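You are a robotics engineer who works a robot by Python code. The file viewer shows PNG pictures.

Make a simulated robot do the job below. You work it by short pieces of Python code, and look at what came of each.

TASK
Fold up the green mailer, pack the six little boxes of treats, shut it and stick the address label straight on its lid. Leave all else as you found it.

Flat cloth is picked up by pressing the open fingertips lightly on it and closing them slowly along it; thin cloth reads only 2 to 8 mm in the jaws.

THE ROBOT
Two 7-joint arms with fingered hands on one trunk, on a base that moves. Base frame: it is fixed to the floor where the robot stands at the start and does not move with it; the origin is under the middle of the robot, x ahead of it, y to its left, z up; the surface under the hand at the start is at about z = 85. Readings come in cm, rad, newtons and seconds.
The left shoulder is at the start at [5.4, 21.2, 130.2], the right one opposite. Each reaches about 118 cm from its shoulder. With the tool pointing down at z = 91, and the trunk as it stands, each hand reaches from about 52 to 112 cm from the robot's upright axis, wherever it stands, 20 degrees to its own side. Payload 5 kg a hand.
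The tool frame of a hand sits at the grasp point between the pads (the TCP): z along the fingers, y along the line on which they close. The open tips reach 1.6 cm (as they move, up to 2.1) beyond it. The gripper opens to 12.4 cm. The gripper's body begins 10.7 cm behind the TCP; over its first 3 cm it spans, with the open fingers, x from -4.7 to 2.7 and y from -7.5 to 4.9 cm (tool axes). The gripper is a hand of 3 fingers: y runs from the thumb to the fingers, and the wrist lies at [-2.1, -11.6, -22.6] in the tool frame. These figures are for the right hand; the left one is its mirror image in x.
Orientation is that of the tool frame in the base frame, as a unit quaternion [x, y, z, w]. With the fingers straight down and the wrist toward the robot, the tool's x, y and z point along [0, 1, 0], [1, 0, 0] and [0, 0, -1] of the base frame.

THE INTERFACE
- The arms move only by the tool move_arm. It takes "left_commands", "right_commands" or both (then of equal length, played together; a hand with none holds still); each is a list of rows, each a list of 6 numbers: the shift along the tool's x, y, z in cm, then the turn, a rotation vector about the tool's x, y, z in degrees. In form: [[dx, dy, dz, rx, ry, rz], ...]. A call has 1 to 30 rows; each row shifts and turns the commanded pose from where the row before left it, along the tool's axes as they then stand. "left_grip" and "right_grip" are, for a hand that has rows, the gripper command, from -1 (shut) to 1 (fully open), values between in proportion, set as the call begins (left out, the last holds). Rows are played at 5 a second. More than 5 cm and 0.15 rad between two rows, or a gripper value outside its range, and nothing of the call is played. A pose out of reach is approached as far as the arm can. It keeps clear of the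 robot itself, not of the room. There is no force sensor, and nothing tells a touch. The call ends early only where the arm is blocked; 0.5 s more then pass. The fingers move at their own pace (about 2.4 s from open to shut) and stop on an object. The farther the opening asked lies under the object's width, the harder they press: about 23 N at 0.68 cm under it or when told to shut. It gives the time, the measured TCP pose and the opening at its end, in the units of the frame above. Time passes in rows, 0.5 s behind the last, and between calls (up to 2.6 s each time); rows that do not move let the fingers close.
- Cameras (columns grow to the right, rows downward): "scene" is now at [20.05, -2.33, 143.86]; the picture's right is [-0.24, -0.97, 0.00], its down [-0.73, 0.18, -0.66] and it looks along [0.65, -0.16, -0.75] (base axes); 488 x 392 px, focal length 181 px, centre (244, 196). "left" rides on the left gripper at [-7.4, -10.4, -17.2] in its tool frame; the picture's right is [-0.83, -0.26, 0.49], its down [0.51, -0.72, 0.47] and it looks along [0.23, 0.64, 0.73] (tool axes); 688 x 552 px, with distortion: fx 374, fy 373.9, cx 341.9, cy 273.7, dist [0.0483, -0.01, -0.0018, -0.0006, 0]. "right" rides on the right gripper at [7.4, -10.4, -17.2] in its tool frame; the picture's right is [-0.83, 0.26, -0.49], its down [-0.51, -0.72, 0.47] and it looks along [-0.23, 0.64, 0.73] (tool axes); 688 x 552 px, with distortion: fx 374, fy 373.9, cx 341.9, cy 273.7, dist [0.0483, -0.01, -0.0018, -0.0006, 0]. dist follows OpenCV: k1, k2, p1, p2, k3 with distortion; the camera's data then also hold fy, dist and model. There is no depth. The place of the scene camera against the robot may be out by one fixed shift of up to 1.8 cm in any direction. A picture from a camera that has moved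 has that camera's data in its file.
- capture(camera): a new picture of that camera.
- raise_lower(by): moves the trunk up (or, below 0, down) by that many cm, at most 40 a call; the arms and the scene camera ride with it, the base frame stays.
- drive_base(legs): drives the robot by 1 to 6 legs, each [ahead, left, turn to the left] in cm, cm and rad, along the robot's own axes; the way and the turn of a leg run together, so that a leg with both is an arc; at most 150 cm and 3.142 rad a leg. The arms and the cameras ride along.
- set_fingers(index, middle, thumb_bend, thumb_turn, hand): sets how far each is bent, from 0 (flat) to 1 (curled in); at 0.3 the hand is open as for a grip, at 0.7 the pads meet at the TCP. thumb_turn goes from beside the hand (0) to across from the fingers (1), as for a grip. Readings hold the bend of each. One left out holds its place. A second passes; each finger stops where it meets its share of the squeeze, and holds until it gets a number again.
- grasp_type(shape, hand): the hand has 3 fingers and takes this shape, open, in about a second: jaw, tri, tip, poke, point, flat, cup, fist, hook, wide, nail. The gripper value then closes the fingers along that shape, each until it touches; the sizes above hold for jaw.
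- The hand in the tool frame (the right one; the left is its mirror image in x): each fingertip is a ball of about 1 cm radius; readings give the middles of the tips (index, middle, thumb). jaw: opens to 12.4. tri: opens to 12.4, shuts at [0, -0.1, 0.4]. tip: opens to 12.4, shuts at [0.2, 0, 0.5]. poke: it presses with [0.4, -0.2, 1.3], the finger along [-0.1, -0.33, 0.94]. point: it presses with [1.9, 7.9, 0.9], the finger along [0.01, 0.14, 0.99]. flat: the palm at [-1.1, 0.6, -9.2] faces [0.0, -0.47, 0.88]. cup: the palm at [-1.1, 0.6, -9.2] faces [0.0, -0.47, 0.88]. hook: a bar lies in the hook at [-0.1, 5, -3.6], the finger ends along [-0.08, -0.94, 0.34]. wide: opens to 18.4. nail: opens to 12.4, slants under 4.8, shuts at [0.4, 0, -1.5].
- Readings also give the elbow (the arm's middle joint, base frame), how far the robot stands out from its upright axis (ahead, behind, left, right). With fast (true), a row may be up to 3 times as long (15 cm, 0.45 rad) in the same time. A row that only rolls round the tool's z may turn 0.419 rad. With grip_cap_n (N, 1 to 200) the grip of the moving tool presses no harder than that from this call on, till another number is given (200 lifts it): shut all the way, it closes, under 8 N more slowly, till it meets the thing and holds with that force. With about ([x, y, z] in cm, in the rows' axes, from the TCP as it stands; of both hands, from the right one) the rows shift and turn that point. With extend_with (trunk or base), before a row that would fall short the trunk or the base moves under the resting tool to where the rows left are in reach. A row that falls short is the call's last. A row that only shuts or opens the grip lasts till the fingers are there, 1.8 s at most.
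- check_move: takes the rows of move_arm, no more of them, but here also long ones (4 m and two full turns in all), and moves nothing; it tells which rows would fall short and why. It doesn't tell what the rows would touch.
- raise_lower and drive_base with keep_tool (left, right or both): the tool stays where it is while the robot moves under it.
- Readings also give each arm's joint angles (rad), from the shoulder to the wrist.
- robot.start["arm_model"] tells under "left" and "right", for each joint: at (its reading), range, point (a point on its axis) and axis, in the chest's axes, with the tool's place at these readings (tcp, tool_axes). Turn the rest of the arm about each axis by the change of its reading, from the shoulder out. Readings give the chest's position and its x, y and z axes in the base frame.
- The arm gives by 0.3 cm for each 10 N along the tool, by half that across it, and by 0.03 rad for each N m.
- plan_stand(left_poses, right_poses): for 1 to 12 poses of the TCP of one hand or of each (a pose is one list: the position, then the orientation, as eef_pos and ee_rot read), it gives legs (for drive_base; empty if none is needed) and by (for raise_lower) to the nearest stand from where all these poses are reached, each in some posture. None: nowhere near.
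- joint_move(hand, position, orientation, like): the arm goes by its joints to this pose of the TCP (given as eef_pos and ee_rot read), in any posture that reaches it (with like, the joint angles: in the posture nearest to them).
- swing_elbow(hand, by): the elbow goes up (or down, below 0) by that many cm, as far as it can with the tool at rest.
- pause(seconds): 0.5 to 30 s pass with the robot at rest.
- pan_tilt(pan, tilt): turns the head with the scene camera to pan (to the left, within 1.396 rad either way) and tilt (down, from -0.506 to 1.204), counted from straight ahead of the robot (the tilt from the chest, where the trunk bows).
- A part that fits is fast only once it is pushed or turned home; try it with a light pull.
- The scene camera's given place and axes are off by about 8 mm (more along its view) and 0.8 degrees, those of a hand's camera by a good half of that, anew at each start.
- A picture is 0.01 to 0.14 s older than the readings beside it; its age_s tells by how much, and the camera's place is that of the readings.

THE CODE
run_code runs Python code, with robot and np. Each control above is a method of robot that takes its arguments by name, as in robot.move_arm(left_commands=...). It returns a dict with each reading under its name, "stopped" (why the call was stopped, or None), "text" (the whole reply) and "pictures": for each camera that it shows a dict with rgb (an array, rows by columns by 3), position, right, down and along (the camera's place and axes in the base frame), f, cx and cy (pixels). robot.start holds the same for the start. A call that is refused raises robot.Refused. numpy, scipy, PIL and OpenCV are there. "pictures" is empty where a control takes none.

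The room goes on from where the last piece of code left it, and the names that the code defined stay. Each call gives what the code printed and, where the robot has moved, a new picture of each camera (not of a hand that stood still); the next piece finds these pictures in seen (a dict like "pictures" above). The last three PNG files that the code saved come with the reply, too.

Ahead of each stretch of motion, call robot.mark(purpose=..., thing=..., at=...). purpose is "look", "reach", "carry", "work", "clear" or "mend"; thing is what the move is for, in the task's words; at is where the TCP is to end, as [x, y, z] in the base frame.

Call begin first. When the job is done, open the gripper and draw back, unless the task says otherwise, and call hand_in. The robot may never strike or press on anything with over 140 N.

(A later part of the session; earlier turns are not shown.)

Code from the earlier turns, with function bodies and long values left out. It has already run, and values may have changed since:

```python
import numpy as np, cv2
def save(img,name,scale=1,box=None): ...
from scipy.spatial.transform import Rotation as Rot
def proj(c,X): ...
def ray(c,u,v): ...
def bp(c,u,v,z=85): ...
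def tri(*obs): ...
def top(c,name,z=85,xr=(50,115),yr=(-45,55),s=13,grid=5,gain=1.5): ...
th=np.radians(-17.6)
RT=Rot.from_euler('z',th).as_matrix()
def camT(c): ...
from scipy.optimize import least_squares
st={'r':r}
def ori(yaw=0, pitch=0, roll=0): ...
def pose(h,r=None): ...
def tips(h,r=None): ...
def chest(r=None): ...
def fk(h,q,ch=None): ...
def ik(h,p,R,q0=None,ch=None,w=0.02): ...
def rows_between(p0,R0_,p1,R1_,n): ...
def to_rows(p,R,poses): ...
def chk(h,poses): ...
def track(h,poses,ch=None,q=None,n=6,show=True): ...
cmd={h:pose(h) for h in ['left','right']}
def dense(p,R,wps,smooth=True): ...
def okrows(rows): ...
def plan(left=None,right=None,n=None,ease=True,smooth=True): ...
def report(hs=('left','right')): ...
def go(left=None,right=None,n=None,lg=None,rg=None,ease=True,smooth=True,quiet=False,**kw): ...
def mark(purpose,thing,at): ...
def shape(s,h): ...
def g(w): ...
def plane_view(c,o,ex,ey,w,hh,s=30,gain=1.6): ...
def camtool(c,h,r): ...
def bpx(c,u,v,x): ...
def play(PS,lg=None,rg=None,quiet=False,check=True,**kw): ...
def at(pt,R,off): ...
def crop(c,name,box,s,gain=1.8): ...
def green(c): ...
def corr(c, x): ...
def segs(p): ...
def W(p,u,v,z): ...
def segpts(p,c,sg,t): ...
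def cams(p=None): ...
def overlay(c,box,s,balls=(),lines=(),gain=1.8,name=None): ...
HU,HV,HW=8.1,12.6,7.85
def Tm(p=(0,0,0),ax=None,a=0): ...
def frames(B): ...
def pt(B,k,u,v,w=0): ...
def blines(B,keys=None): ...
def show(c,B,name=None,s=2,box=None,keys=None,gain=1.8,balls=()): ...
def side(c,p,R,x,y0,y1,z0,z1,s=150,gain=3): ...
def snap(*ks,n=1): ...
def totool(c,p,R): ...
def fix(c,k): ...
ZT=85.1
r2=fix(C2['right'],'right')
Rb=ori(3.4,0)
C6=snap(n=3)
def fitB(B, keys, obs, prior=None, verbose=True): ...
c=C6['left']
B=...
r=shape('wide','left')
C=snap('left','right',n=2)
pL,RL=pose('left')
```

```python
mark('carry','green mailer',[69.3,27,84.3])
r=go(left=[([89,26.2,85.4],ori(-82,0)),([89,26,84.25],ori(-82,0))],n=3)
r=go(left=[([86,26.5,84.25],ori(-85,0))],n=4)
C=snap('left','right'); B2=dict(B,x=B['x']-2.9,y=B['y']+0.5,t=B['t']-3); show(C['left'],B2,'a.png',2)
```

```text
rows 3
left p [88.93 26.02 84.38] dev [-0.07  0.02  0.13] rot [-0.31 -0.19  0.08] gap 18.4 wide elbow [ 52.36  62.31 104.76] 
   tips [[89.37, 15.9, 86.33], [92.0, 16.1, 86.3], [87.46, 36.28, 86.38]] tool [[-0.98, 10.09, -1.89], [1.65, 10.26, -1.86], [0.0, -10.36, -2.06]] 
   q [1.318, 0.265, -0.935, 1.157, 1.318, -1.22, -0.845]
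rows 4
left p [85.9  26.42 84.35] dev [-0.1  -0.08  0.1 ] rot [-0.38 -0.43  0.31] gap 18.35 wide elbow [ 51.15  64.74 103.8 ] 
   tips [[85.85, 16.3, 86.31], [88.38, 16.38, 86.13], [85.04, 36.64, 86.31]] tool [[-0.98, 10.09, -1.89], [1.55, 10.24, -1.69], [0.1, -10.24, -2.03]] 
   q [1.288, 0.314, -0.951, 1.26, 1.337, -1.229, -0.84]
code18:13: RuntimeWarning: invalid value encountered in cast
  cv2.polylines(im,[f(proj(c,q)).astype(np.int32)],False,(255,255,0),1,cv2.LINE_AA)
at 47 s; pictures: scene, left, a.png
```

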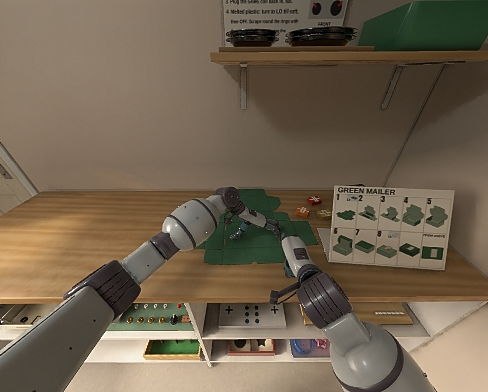

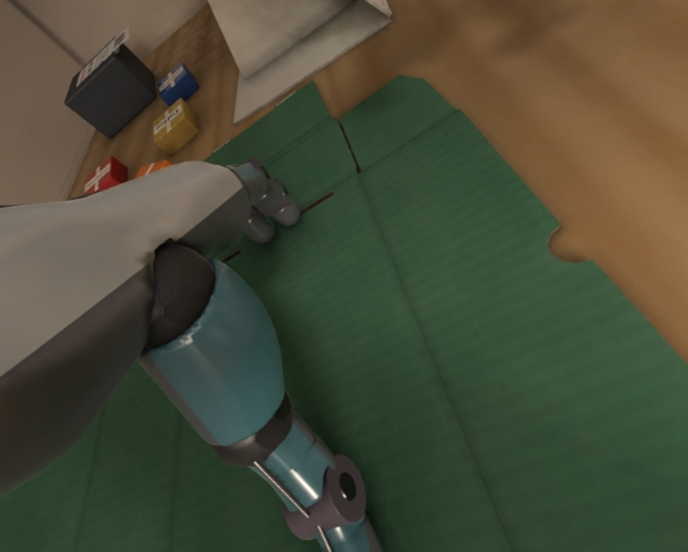

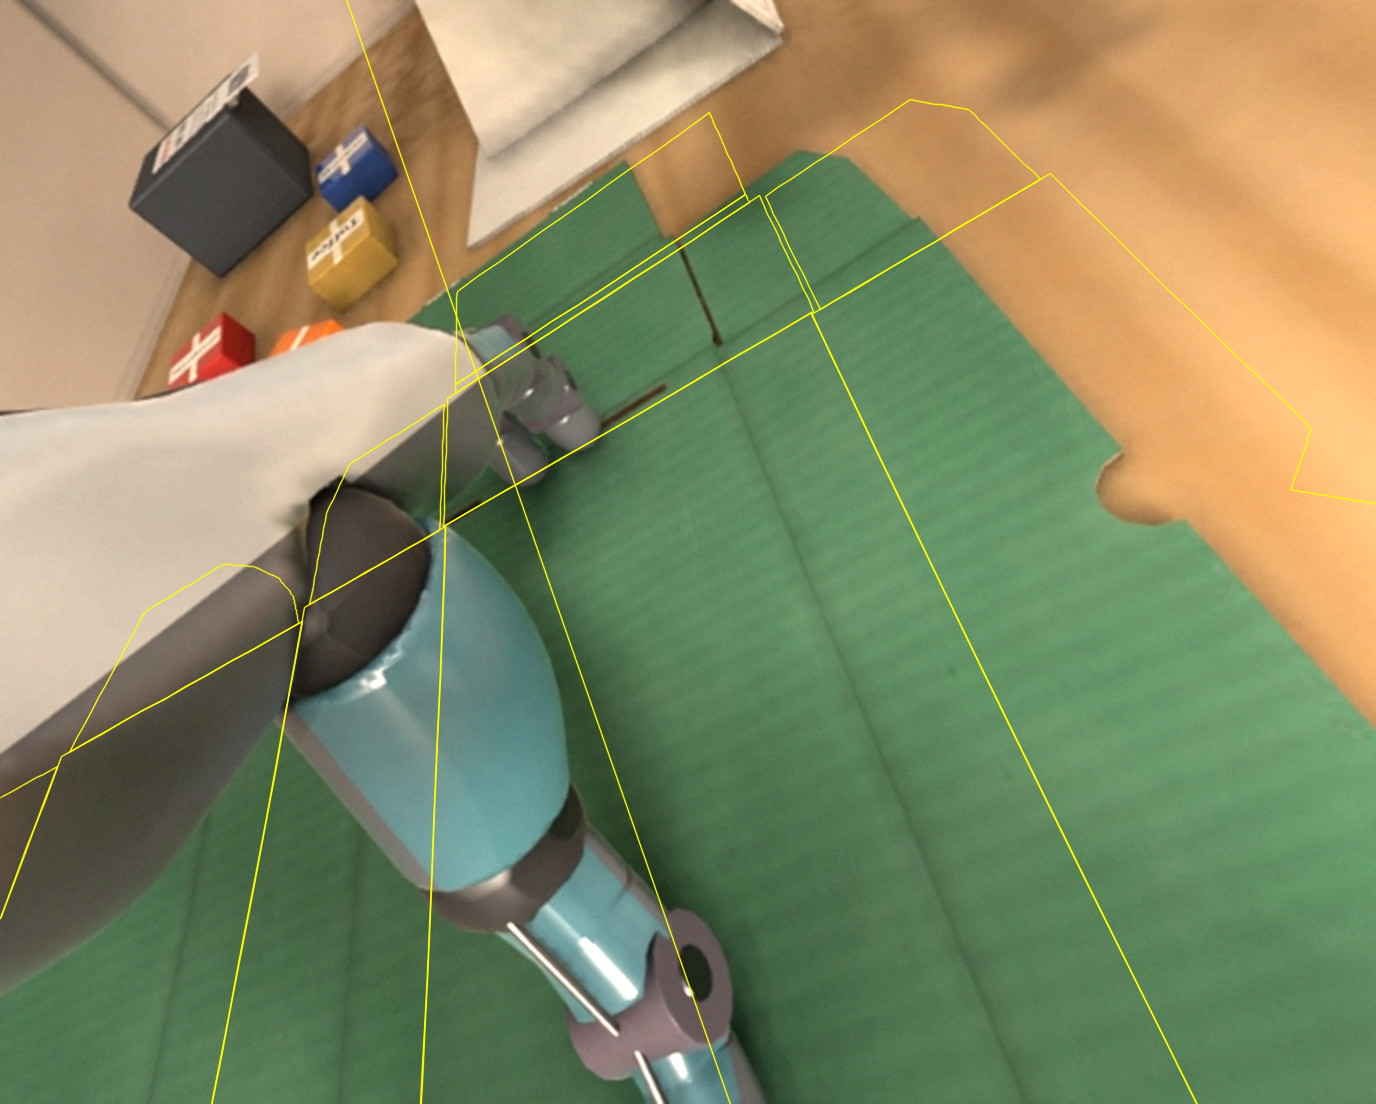

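```python
_old=overlay
def overlay(c,box,s,balls=(),lines=(),gain=1.8,name=None):
    L2=[]
    for ln in lines:
        ln=np.array(ln,float)
        for i in range(len(ln)-1):
            q=np.linspace(ln[i],ln[i+1],12); d=q-c['position']; z=d@c['along']
            ok=z>0.45*np.linalg.norm(d,axis=1)
            if ok.sum()>1: L2.append(q[ok][[0,-1]])
    return _old(c,box,s,balls,L2,gain,name)
r=go(left=[([86,26.5,83.6],ori(-85,0))],n=2)
r=go(left=[([83,27,83.6],ori(-88,0))],n=4)
C=snap('left','right'); show(C['left'],B,'a.png',2)
```

```text
rows 2
left p [85.91 26.37 84.18] dev [-0.09 -0.13  0.58] rot [-0.83 -0.52  0.43] gap 18.38 wide elbow [ 51.39  64.76 103.84] 
   tips [[85.87, 16.26, 86.22], [88.39, 16.52, 86.12], [84.92, 36.75, 85.97]] tool [[-0.98, 10.09, -1.89], [1.55, 10.07, -1.77], [0.01, -10.4, -1.95]] 
   q [1.285, 0.312, -0.948, 1.255, 1.339, -1.222, -0.846]
rows 4
left p [83.12 26.86 84.12] dev [ 0.12 -0.14  0.52] rot [-0.13 -0.6   0.09] gap 18.39 wide elbow [ 50.05  66.44 103.18] 
   tips [[82.68, 16.64, 86.0], [85.11, 16.61, 86.06], [82.73, 37.26, 86.04]] tool [[-0.79, 10.2, -1.86], [1.64, 10.32, -1.9], [0.01, -10.4, -1.95]] 
   q [1.26, 0.347, -0.955, 1.34, 1.346, -1.253, -0.85]
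at 48 s; pictures: scene, left, a.png
```

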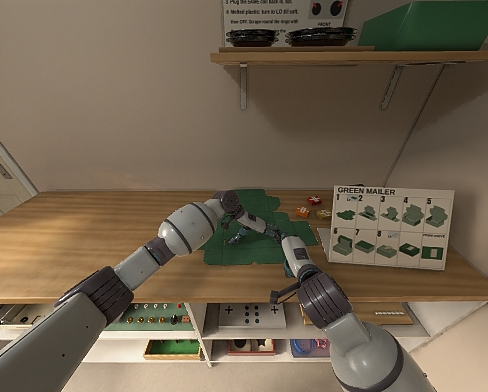

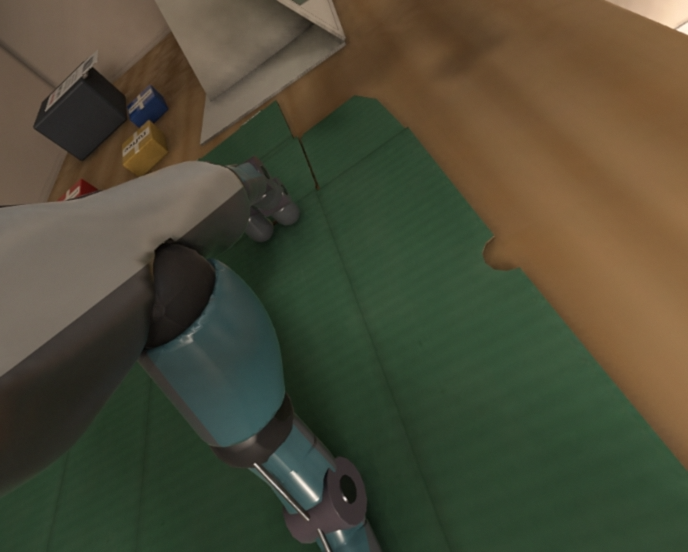

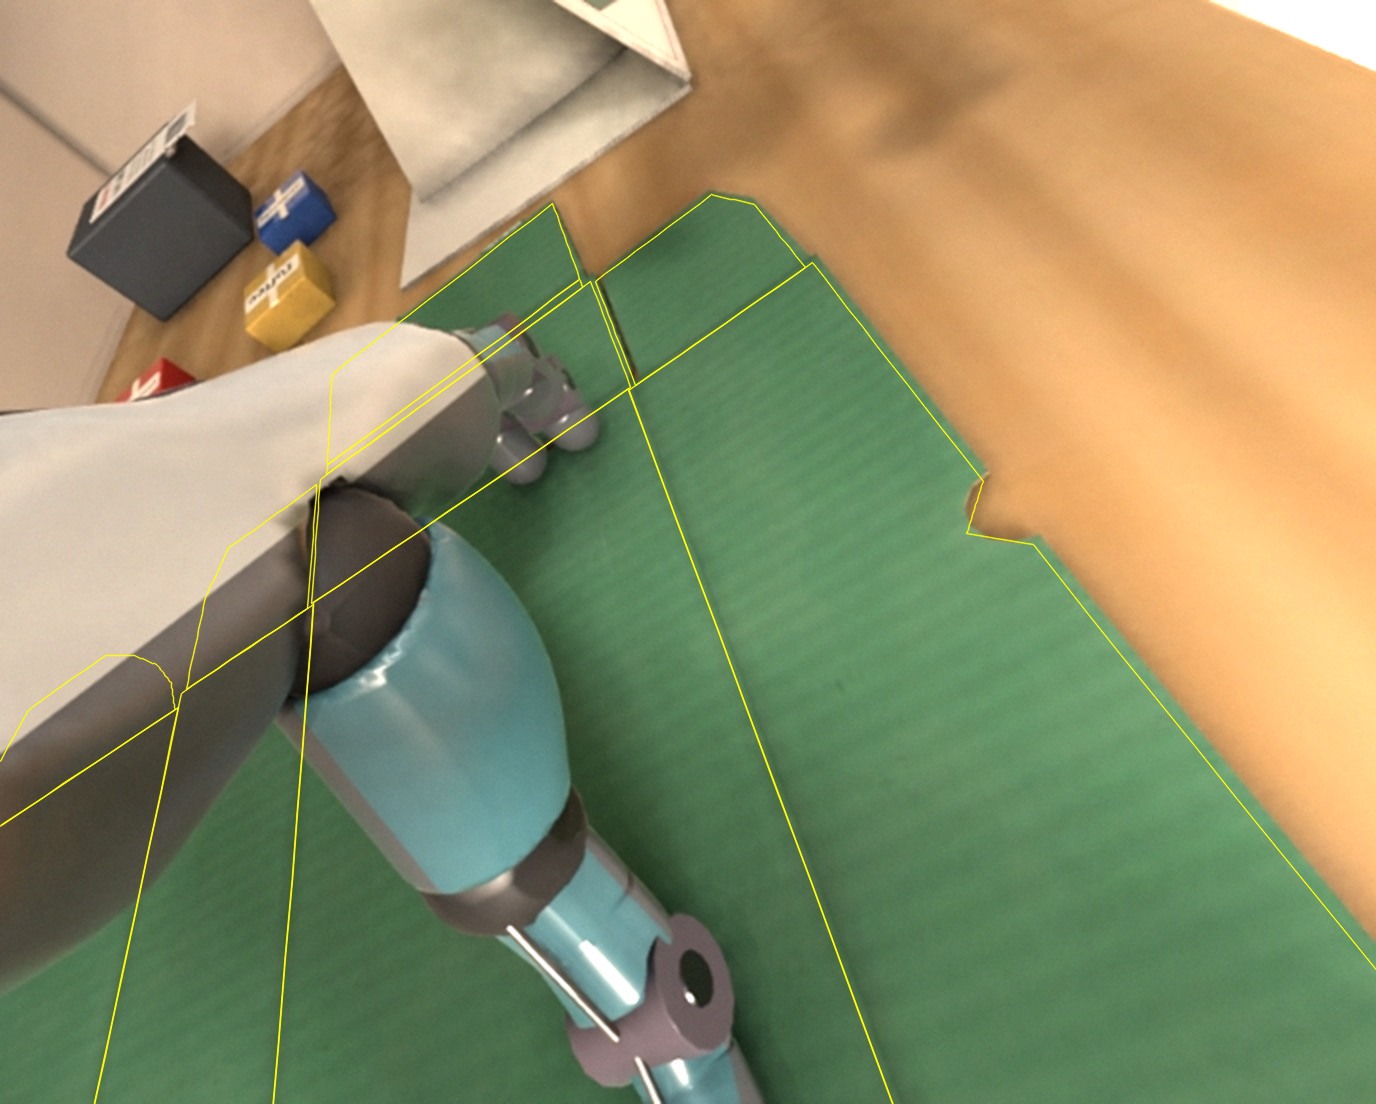

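```python
B.update(x=87.8,y=28.12,t=2.4,z=85.2)
mark('mend','green mailer',[88.3,55.3,86.2])
r=go(left=[([83,28,88],ori(-84,0)),([86,42,93],ori(-40,0))],right=[([76,14,96],ori(-6,18))],n=9,quiet=True)
shape('point','left'); r=shape('point','right'); print(r['left_fingertips'],r['right_fingertips'],r['right_bend'])
PL=np.array(r['left_fingertips'][0]); PR=np.array(r['right_fingertips'][0])
tl=pt(B,'base',9.5,25); tr=pt(B,'base',9.5,-22.7); print(tl,tr)
wl=[at([95,53,92],ori(-10,0),PL),at([tl[0],tl[1],87.3],ori(0,0),PL)]; wr=[at([95,7.5,93],ori(-14,3),PR),at([tr[0],tr[1],87.3],ori(-15,0),PR)]
track('left',wl);track('right',wr)
def segd(p,a,b):
    t=np.clip((p-a)@(b-a)/((b-a)@(b-a)),0,1); return np.linalg.norm(p-a-t*(b-a))
BD=dict(BL=np.array([73.0,-2.0,85.1]),TL=np.array([88.3,-3.5,110.6]),TR=np.array([85.0,-45.4,110.6]),BR=np.array([69.8,-43.9,85.1]))
def board_dist(p):
    o=BD['BL']; e1=BD['BR']-o; e2=BD['TL']-o; n1,n2=np.linalg.norm(e1),np.linalg.norm(e2)
    a=np.clip((p-o)@e1/n1**2,0,1); b=np.clip((p-o)@e2/n2**2,0,1); return np.linalg.norm(p-o-a*e1-b*e2)
def arm_spheres(h,q,ch=None):
    p,R,J=fk(h,q,ch); s=1 if h=='right' else -1
    out=[(J[5],5.5),(J[6],4.5),(p+R@[s*7.4,-10.4,-17.2],2.5),(p+R@[-s*1,-4,-15],4.5),(p+R@[-s*1,1,-11],4),(J[3],8.5)]
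    for t,rad in [(0.25,6),(0.5,7),(0.7,8.7),(0.85,7)]:
        out.append((J[3]+(J[5]-J[3])*t,rad))
    return out
q=track('right',wr,show=False); print([round(board_dist(c)-rad,1) for c,rad in arm_spheres('right',q)])
```

```text
[[-1.85, 7.73, 0.02], [1.37, -0.92, -6.87], [-2.3, 3.75, -3.25]] [[1.94, 7.86, 0.01], [-1.43, -0.85, -6.68], [2.38, 3.98, -3.28]] [0.27, 0.99, 0.98, 0.61]
[96.24 53.5  85.2 ] [98.24  5.84 85.2 ]
left [87.71 56.16 92.02] err 0.00 q [ 1.11  0.74 -0.71  1.7   0.73 -1.25  0.45] elbow [ 39.77  82.85 105.01] wrist [ 76.68  60.28 114.57]
left [88.51 55.35 87.32] err 0.00 q [ 1.07  0.68 -0.73  1.66  0.56 -1.26  0.64] elbow [ 39.82  80.49 102.43] wrist [ 76.94  57.48 109.87]
right [86.91  7.52 92.6 ] err 0.00 q [ 0.87  0.35 -0.28  1.81  0.13 -1.58  0.54] elbow [38.41 -5.71 92.35] wrist [ 74.03   8.53 114.51]
right [90.15  6.   87.31] err 0.00 q [ 0.89  0.34 -0.29  1.64  0.14 -1.49  0.53] elbow [39.34 -4.98 92.69] wrist [ 78.41   6.93 109.86]
[np.float64(7.5), np.float64(5.2), np.float64(16.5), np.float64(4.9), np.float64(7.5), np.float64(25.7), np.float64(20.6), np.float64(13.7), np.float64(7.9), np.float64(7.3)]
at 55 s; pictures: scene, right, left
```

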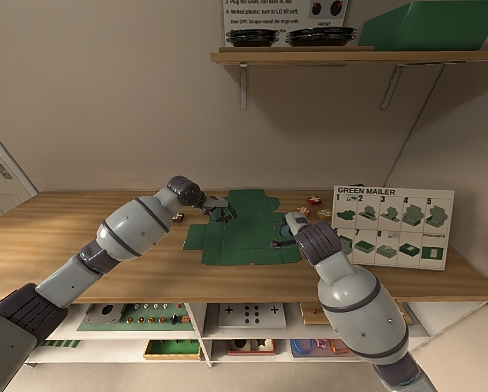

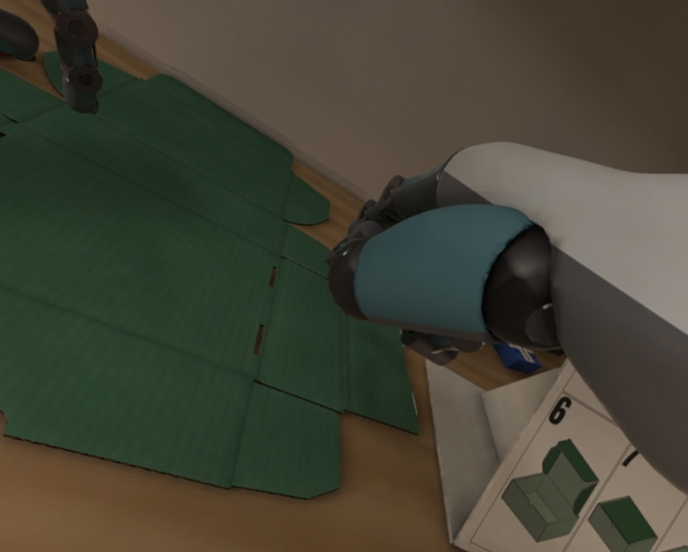

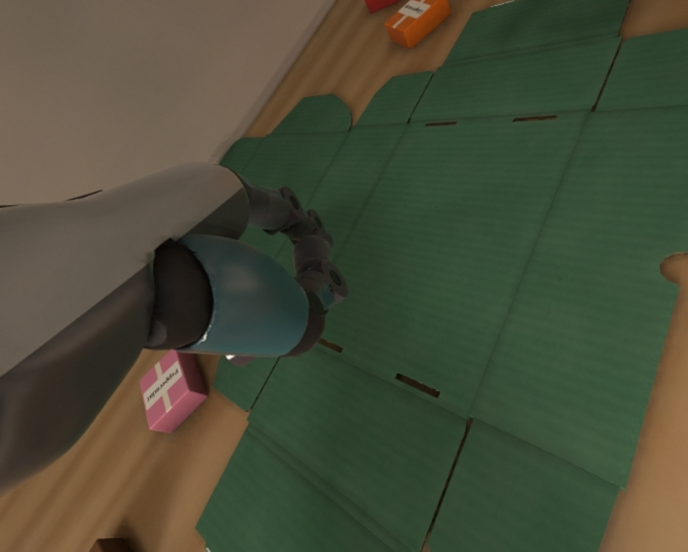

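```python
mark('reach','green mailer',wl[-1][0])
wl2=wl+[at([tl[0],tl[1],85.85],ori(0,0),PL)]; wr2=wr+[at([tr[0],tr[1],85.85],ori(-15,0),PR)]
r=go(left=wl2,right=wr2,n=12)
mark('carry','green mailer',[66,55.3,85.9])
r=go(left=[at([92.6,tl[1]+0.1,85.85],ori(0,0),PL)],right=[at([92.5,tr[1]+0.3,85.85],ori(-15,0),PR)],n=6)
C=snap(); B2=dict(B,x=84.15,y=28.4,t=0); a=show(C['left'],B2,None,1); b=show(C['right'],B2,None,1); save(np.hstack([a,b]),'a.png')
```

```text
rows 12
left p [88.22 55.44 85.83] dev [-0.3   0.09 -0.04] rot [-0.34 -0.46  0.19] gap 11.89 point elbow [ 39.03  80.65 102.08] 
   tips [[96.01, 53.55, 85.96], [87.24, 56.85, 92.68], [91.95, 53.17, 89.12]] tool [[-1.92, 7.79, -0.06], [1.37, -0.92, -6.87], [-2.3, 3.75, -3.25]] 
   q [1.045, 0.679, -0.733, 1.66, 0.546, -1.23, 0.649]
right p [90.06  6.12 85.77] dev [-0.09  0.12 -0.09] rot [-0.16 -0.    0.5 ] gap 0.0 point elbow [38.63 -4.83 92.37] 
   tips [[98.06, 6.02, 85.75], [88.9, 5.01, 92.74], [94.36, 7.34, 88.91]] tool [[1.91, 7.77, 0.02], [-1.38, -0.84, -6.97], [2.25, 3.86, -3.14]] 
   q [0.878, 0.337, -0.291, 1.623, 0.134, -1.463, 0.525]
rows 6
left p [84.65 55.39 85.73] dev [-0.22 -0.06 -0.14] rot [-0.46 -0.23  0.19] gap 11.89 point elbow [ 37.11  82.68 101.78] 
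   tips [[92.39, 53.53, 85.77], [83.7, 56.81, 92.59], [88.4, 53.13, 89.01]] tool [[-1.89, 7.73, 0.01], [1.37, -0.92, -6.87], [-2.3, 3.75, -3.25]] 
   q [0.998, 0.731, -0.733, 1.763, 0.543, -1.251, 0.702]
right p [84.39  6.22 85.9 ] dev [-0.02 -0.08  0.04] rot [-0.08 -0.08  0.5 ] gap 11.9 point elbow [34.52 -6.86 90.32] 
   tips [[92.34, 6.11, 85.89], [83.22, 5.1, 92.87], [88.69, 7.43, 89.04]] tool [[1.89, 7.72, 0.02], [-1.38, -0.84, -6.97], [2.25, 3.86, -3.14]] 
   q [0.773, 0.374, -0.279, 1.792, 0.134, -1.522, 0.56]
at 60 s; pictures: scene, right, left, a.png
```

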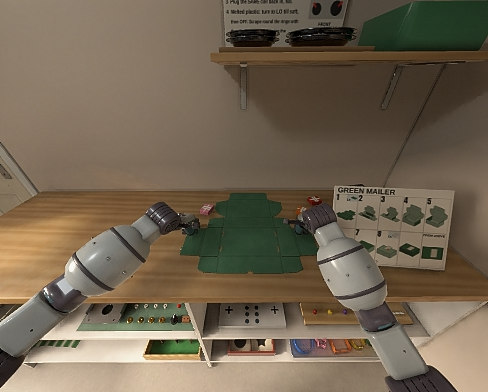

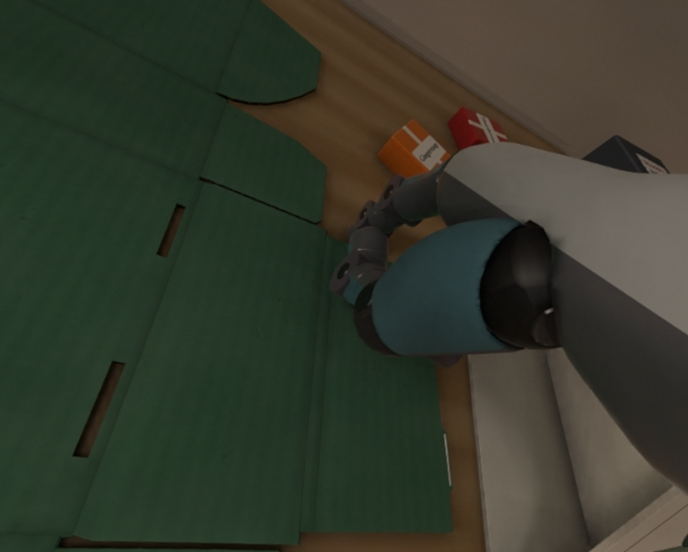

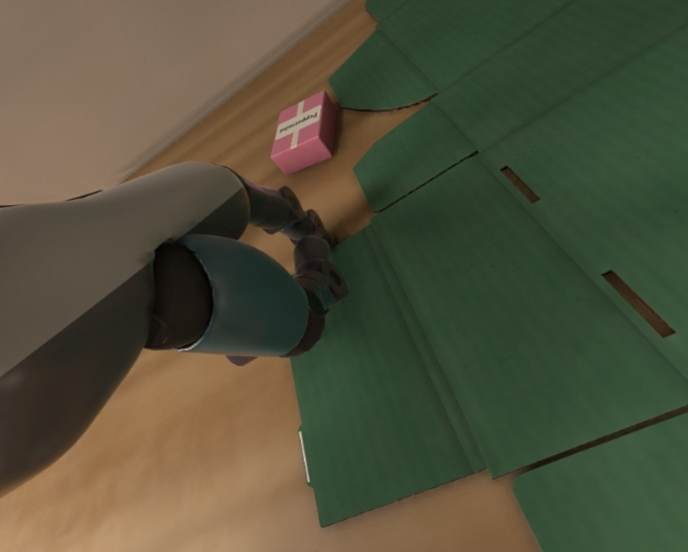

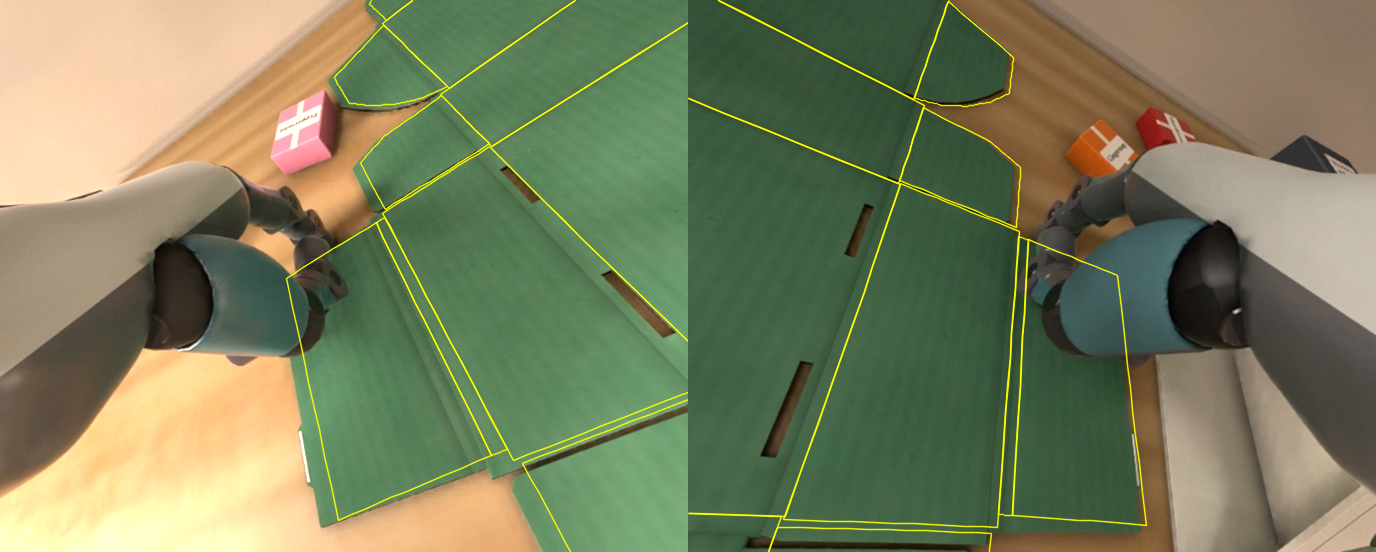

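```python
def drive(legs,**kw):
    r0=st['r']; r=robot.drive_base(legs=legs,**kw); st['r']=r
    a=np.array(r0['robot x, y, heading']); b=np.array(r['robot x, y, heading'])
    A=RT.T@np.r_[a[:2],0]; Bb=RT.T@np.r_[b[:2],0]; Rz=Rot.from_euler('z',b[2]-a[2]).as_matrix()
    for h in cmd:
        if kw.get('keep_tool') not in (h,'both'): cmd[h]=(Bb+Rz@(cmd[h][0]-A),Rz@cmd[h][1])
    print('robot',Bb,np.degrees(b[2]-th),'stopped',r['stopped']); report(); return r
mark('carry','green mailer',[68.7,55.4,85.9])
r=drive([[-16,0.1,0]])
C=snap(); B.update(x=67.75,y=28.8,t=0); a=show(C['left'],B,None,1); b=show(C['right'],B,None,1); save(np.hstack([a,b]),'a.png')
```

```text
robot [-8.3  30.71  0.  ] 0.4685619255883887 stopped None
left p [68.64 55.4  85.92] dev [-0.27  0.31  0.05] rot [-0.34 -0.46  0.19] gap 0.02 point elbow [ 20.94  82.35 101.81] 
   tips [[76.59, 53.54, 86.05], [67.66, 56.81, 92.77], [72.37, 53.13, 89.21]] tool [[-1.89, 7.94, -0.05], [1.37, -0.92, -6.87], [-2.3, 3.75, -3.25]] 
   q [0.998, 0.733, -0.731, 1.766, 0.541, -1.248, 0.702]
right p [68.31  6.27 86.03] dev [-0.14  0.33  0.17] rot [-0.15 -0.33  0.5 ] gap 11.9 point elbow [18.45 -6.6  90.45] 
   tips [[76.26, 6.17, 86.06], [67.11, 5.16, 93.0], [72.59, 7.49, 89.19]] tool [[1.89, 7.72, 0.02], [-1.38, -0.84, -6.97], [2.25, 3.86, -3.14]] 
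   q [0.771, 0.374, -0.278, 1.794, 0.133, -1.518, 0.56]
at 63 s; pictures: scene, right, left, a.png
```

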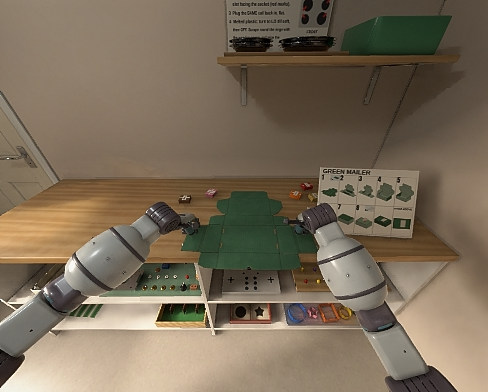

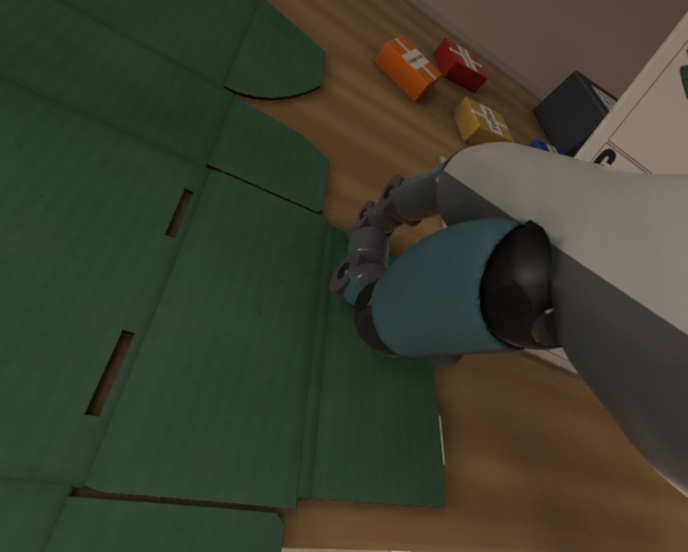

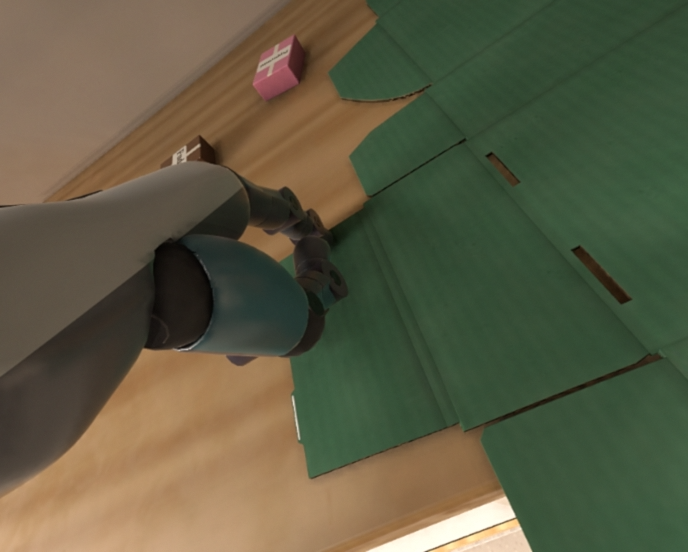

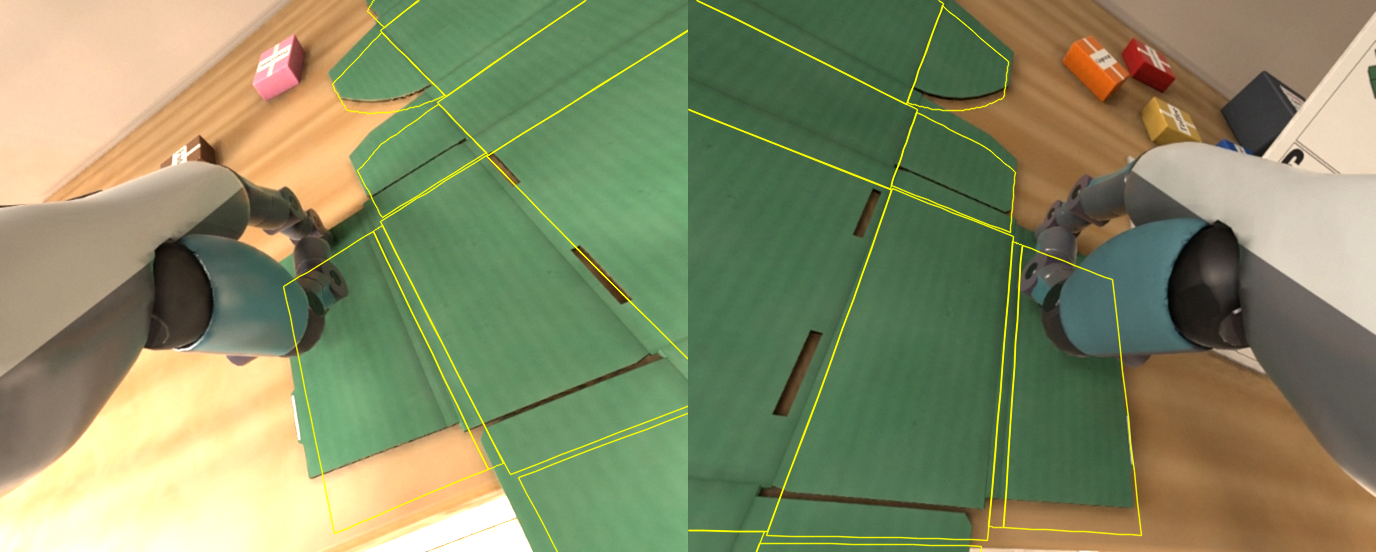

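```python
cl,cr=C['left'],C['right']
B=fitB(B,['x','y','t'],[(cl,'base',-4.3,12.1,601,275),(cl,'base',4.3,12.1,503,169),(cl,'s2L',-7.75,7.75,310,477),(cr,'base',-4.3,-12.1,110,373),(cr,'base',4.3,-12.1,180,213),(cr,'s2R',-7.75,-7.75,445,506)])
cF=pt(B,'base',-HU,-3.0); print(cF)
def rodF(a,rad=6.0,off=1.1):
    t=np.radians(a); return cF+np.array([-rad*np.cos(t)-off*np.sin(t),0,rad*np.sin(t)-off*np.cos(t)])
wl=[at([76.6,52,91],ori(-10,0),PL),at([74,34,90],ori(-75,0),PL),at([73.5,30,85.95],ori(-85,0),PL)]
wr=[at([74.5,8,91],ori(-14,8),PR),at([55,21,92],ori(-5,38),PR),at([50,25,86],ori(0,55),PR),at([51.5,cF[1],82],ori(0,60),PR),at([55.3,cF[1],82.3],ori(0,60),PR)]
track('left',wl); q=track('right',wr)
print(chk('right',[(np.array(a),b) for a,b in wr]))
```

```text
{'x': 69.54, 'y': 29.18, 't': -1.42} res [-0.7 -3.8  1.1 -0.7  3.1  1.8  0.5 -4.6 -2.2  0.7 -3.7  2.5]
[61.37 26.39 85.2 ]
left [69.31 55.16 91.02] err 0.00 q [ 1.08  0.76 -0.73  1.77  0.71 -1.24  0.5 ] elbow [ 22.34  83.6  104.64] wrist [ 58.28  59.28 113.57]
left [73.79 41.95 90.02] err 0.00 q [ 1.3   0.49 -0.82  1.29  1.38 -1.3  -0.82] elbow [ 33.22  72.56 106.57] wrist [ 72.85  53.68 112.57]
left [74.67 37.86 85.97] err 0.00 q [ 1.33  0.38 -0.86  1.12  1.42 -1.33 -1.04] elbow [ 35.38  67.62 106.2 ] wrist [ 75.78  49.58 108.52]
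right [66.48  8.   89.92] err 0.00 q [ 0.72  0.38 -0.29  1.94  0.05 -1.5   0.6 ] elbow [16.47 -7.06 89.59] wrist [ 51.79   9.46 110.63]
right [48.65 19.61 87.17] err 0.00 q [ 0.17  0.38 -0.5   2.3  -0.7  -0.97  0.9 ] elbow [-8.2  -6.42 85.46] wrist [25.55 19.49 97.81]
right [45.48 23.06 79.57] err 0.00 q [ 0.02  0.36 -0.55  2.06 -1.52 -0.65  1.61] elbow [-15.08  -5.42  86.51] wrist [20.38 20.92 83.02]
right [47.56 24.45 75.2 ] err 0.00 q [ 0.11  0.36 -0.63  1.87 -1.77 -0.74  1.9 ] elbow [-11.22  -5.27  85.54] wrist [22.25 22.31 76.45]
right [51.36 24.45 75.5 ] err 0.00 q [ 0.17  0.34 -0.61  1.82 -1.73 -0.7   1.88] elbow [-8.52 -4.22 84.77] wrist [26.05 22.31 76.75]
every row is in reach
right fingertips at the last pose, as now bent (base frame): [[60.7, 8.5, 82.1], [49.9, 8.5, 78.1], [56.4, 10.3, 80.3]]
at 63 s; pictures: scene
```

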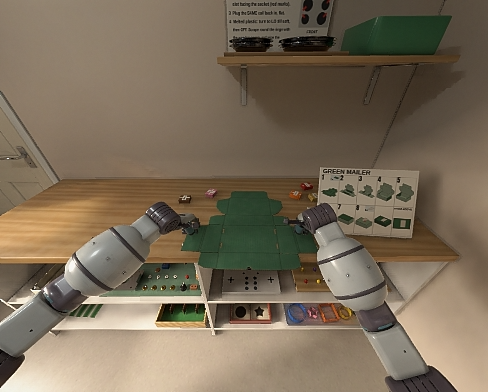

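```python
mark('reach','green mailer front wall',wr[-1][0])
r=go(left=wl,right=wr,n=18)
mark('work','green mailer front wall',at(rodF(112),ori(0,45),PR)[0])
W_=[at(rodF(a),ori(0,60-15*a/112),PR) for a in [0,20,40,60,80,96,112]]
r=go(right=W_,n=12)
C=snap(); B2=dict(B,F=112); a=show(C['left'],B2,None,1); b=show(C['right'],B2,None,1); save(np.hstack([a,b]),'a.png')
```

```text
rows 18
left p [74.48 38.12 86.12] dev [-0.19  0.26  0.15] rot [-0.54 -0.22  0.2 ] gap 11.89 point elbow [ 35.19  68.73 106.43] 
   tips [[73.35, 30.14, 86.15], [75.73, 39.23, 92.98], [72.51, 34.21, 89.4]] tool [[-1.85, 7.85, 0.04], [1.37, -0.92, -6.87], [-2.3, 3.75, -3.25]] 
   q [1.333, 0.403, -0.885, 1.138, 1.45, -1.307, -1.035]
right p [51.18 24.61 75.38] dev [-0.19  0.16 -0.12] rot [-0.33 -0.15  0.3 ] gap 11.9 point elbow [-9.93 -2.43 84.02] 
   tips [[55.03, 26.55, 82.05], [44.72, 23.21, 78.13], [50.36, 26.88, 80.28]] tool [[1.89, 7.72, 0.02], [-1.38, -0.84, -6.97], [2.25, 3.86, -3.14]] 
   q [0.138, 0.293, -0.559, 1.826, -1.794, -0.644, 1.899]
rows 12
right p [56.54 24.73 85.59] dev [-0.49  0.29 -0.03] rot [-0.7  -0.76  1.07] gap 11.9 point elbow [-3.68 -1.89 83.92] 
   tips [[61.77, 26.77, 90.96], [50.98, 23.3, 89.87], [56.94, 27.05, 90.52]] tool [[1.87, 7.54, 0.01], [-1.38, -0.84, -6.97], [2.25, 3.86, -3.14]] 
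   q [0.276, 0.279, -0.503, 2.084, -0.789, -0.721, 0.934]
at 71 s; pictures: scene, right, left, a.png
```

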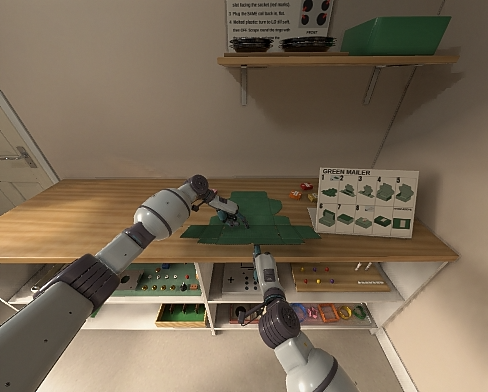

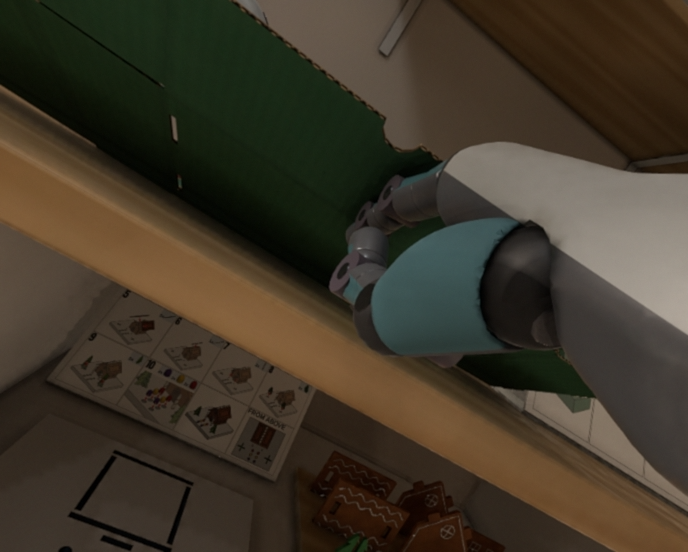

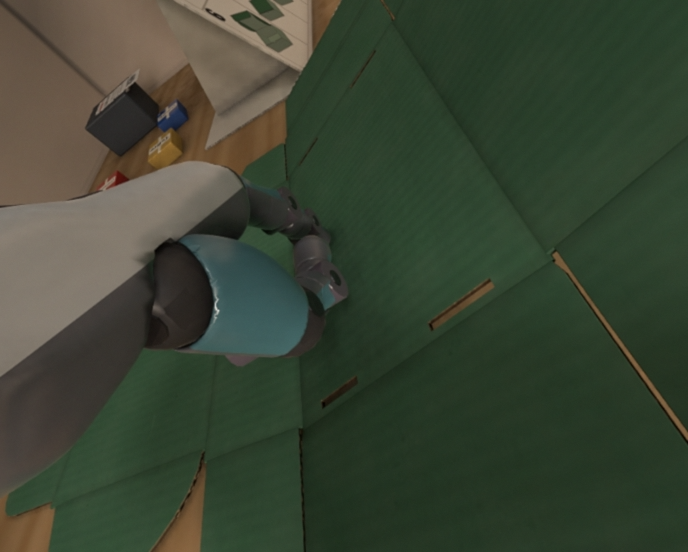

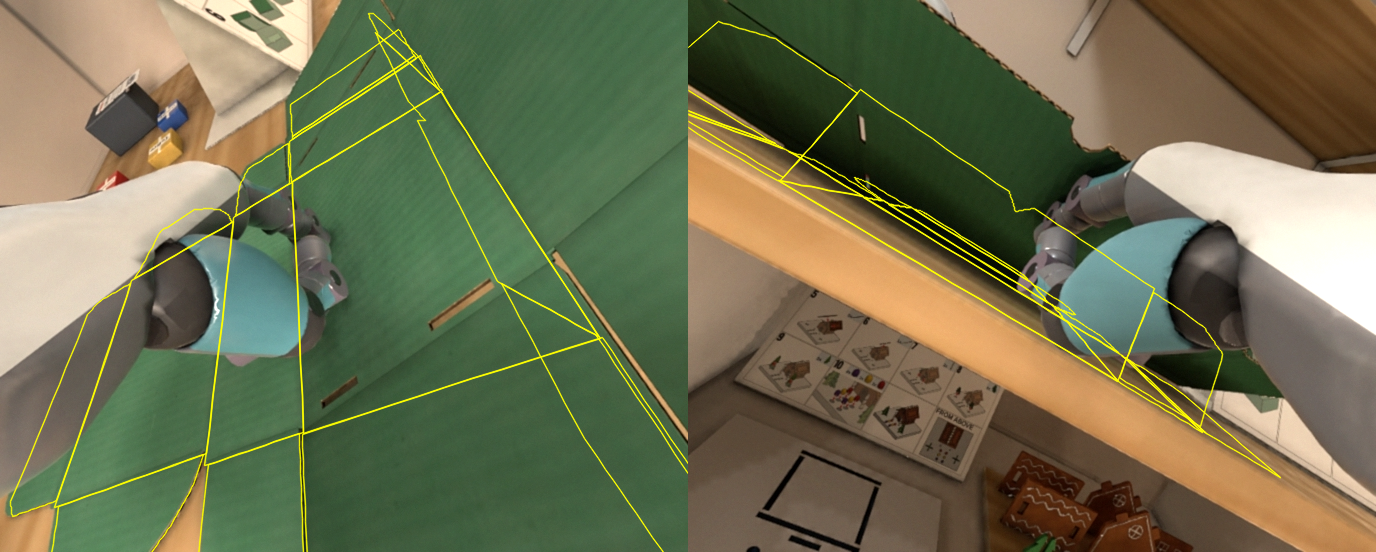

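```python
report()
B.update(pitch=0,roll=0)
def frames(B):
    M={}; M['base']=Tm((B['x'],B['y'],B['z']),(0,0,1),B['t'])@Tm((HU,0,0),(0,1,0),B['pitch'])@Tm((-HU,0,0),(1,0,0),B['roll'])
    M['F']=M['base']@Tm((-HU,0,0),(0,1,0),B['F']); M['K']=M['base']@Tm((HU,0,0),(0,1,0),-B['K'])
    M['Lid']=M['K']@Tm((7.85,0,0),(0,1,0),-B['Lid']); M['T']=M['Lid']@Tm((15.85,0,0),(0,1,0),-B['T'])
    for s,n in ((1,'L'),(-1,'R')):
        M['eF'+n]=M['F']@Tm((0,s*12.5,0),(1,0,0),s*B['eF'+n]); M['eK'+n]=M['K']@Tm((0,s*12.5,0),(1,0,0),s*B['eK'+n])
        M['S'+n]=M['base']@Tm((0,s*HV,0),(1,0,0),s*B['S'+n]); M['s1'+n]=M['S'+n]@Tm((0,s*7.9,0),(1,0,0),s*B['s1'+n]); M['s2'+n]=M['s1'+n]@Tm((0,s*0.7,0),(1,0,0),s*B['s2'+n])
        M['f'+n]=M['Lid']@Tm((0,s*11.75,0),(1,0,0),s*B['f'+n])
    return M
C=snap(n=3); cl,cr=C['left'],C['right']
B1=fitB(dict(B,pitch=25,K=25,F=10),['x','y','t','pitch','K','F'],[(cl,'base',-4.3,12.1,461,305),(cl,'base',4.3,12.1,340,392),(cl,'base',-8.1,12.6,553,254),(cl,'base',8.1,12.6,302,429),(cl,'K',7.85,12.3,204,453),(cl,'base',-8.1,-12.6,393,21),(cr,'base',-4.3,12.1,174,128),(cr,'base',4.3,12.1,180,182),(cr,'F',-7.84,1.1,385,119)])
a=show(cl,B1,None,1.5,gain=2.2); save(a,'a.png'); show(cr,B1,'b.png',1.5,gain=2.8,balls=tips('right')[:1]); show(C['scene'],B1,'c.png',6,(160,160,340,290),gain=1.5)
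print('left tip in base frame',np.linalg.inv(frames(B1)['base'])@np.r_[tips('left')[0],1],'right',np.linalg.inv(frames(B1)['base'])@np.r_[tips('right')[0],1])
```

```text
left p [74.87 38.19 87.28] dev [0.2  0.33 1.31] rot [-3.69 -0.27  1.35] gap 0.01 point elbow [ 34.86  68.69 106.57] 
   tips [[73.97, 30.09, 87.91], [76.09, 39.7, 94.07], [72.98, 34.43, 90.77]] tool [[-1.79, 7.98, -0.11], [1.37, -0.92, -6.87], [-2.3, 3.75, -3.25]] 
   q [1.325, 0.407, -0.855, 1.133, 1.485, -1.295, -1.04]
right p [56.54 24.73 85.59] dev [-0.49  0.29 -0.03] rot [-0.7  -0.76  1.07] gap 11.9 point elbow [-3.68 -1.89 83.92] 
   tips [[61.77, 26.77, 90.96], [50.98, 23.3, 89.87], [56.94, 27.05, 90.52]] tool [[1.87, 7.54, 0.01], [-1.38, -0.84, -6.97], [2.25, 3.86, -3.14]] 
   q [0.276, 0.279, -0.503, 2.084, -0.789, -0.721, 0.934]
{'x': 69.19, 'y': 28.84, 't': -0.7, 'pitch': 25.41, 'K': 30.05, 'F': 6.0} res [ 0.7  0.1  4.8 -0.3 -3.1  1.9  8.  -2.3 -0.5  2.7  0.2 -0.6  1.2  0.9 -1.1  1.4 -0.3 -0.1]
left tip in base frame [3.92 1.31 1.01 1.  ] right [-8.37 -2.16 -1.45  1.  ]
at 71 s; pictures: a.png, b.png, c.png
```

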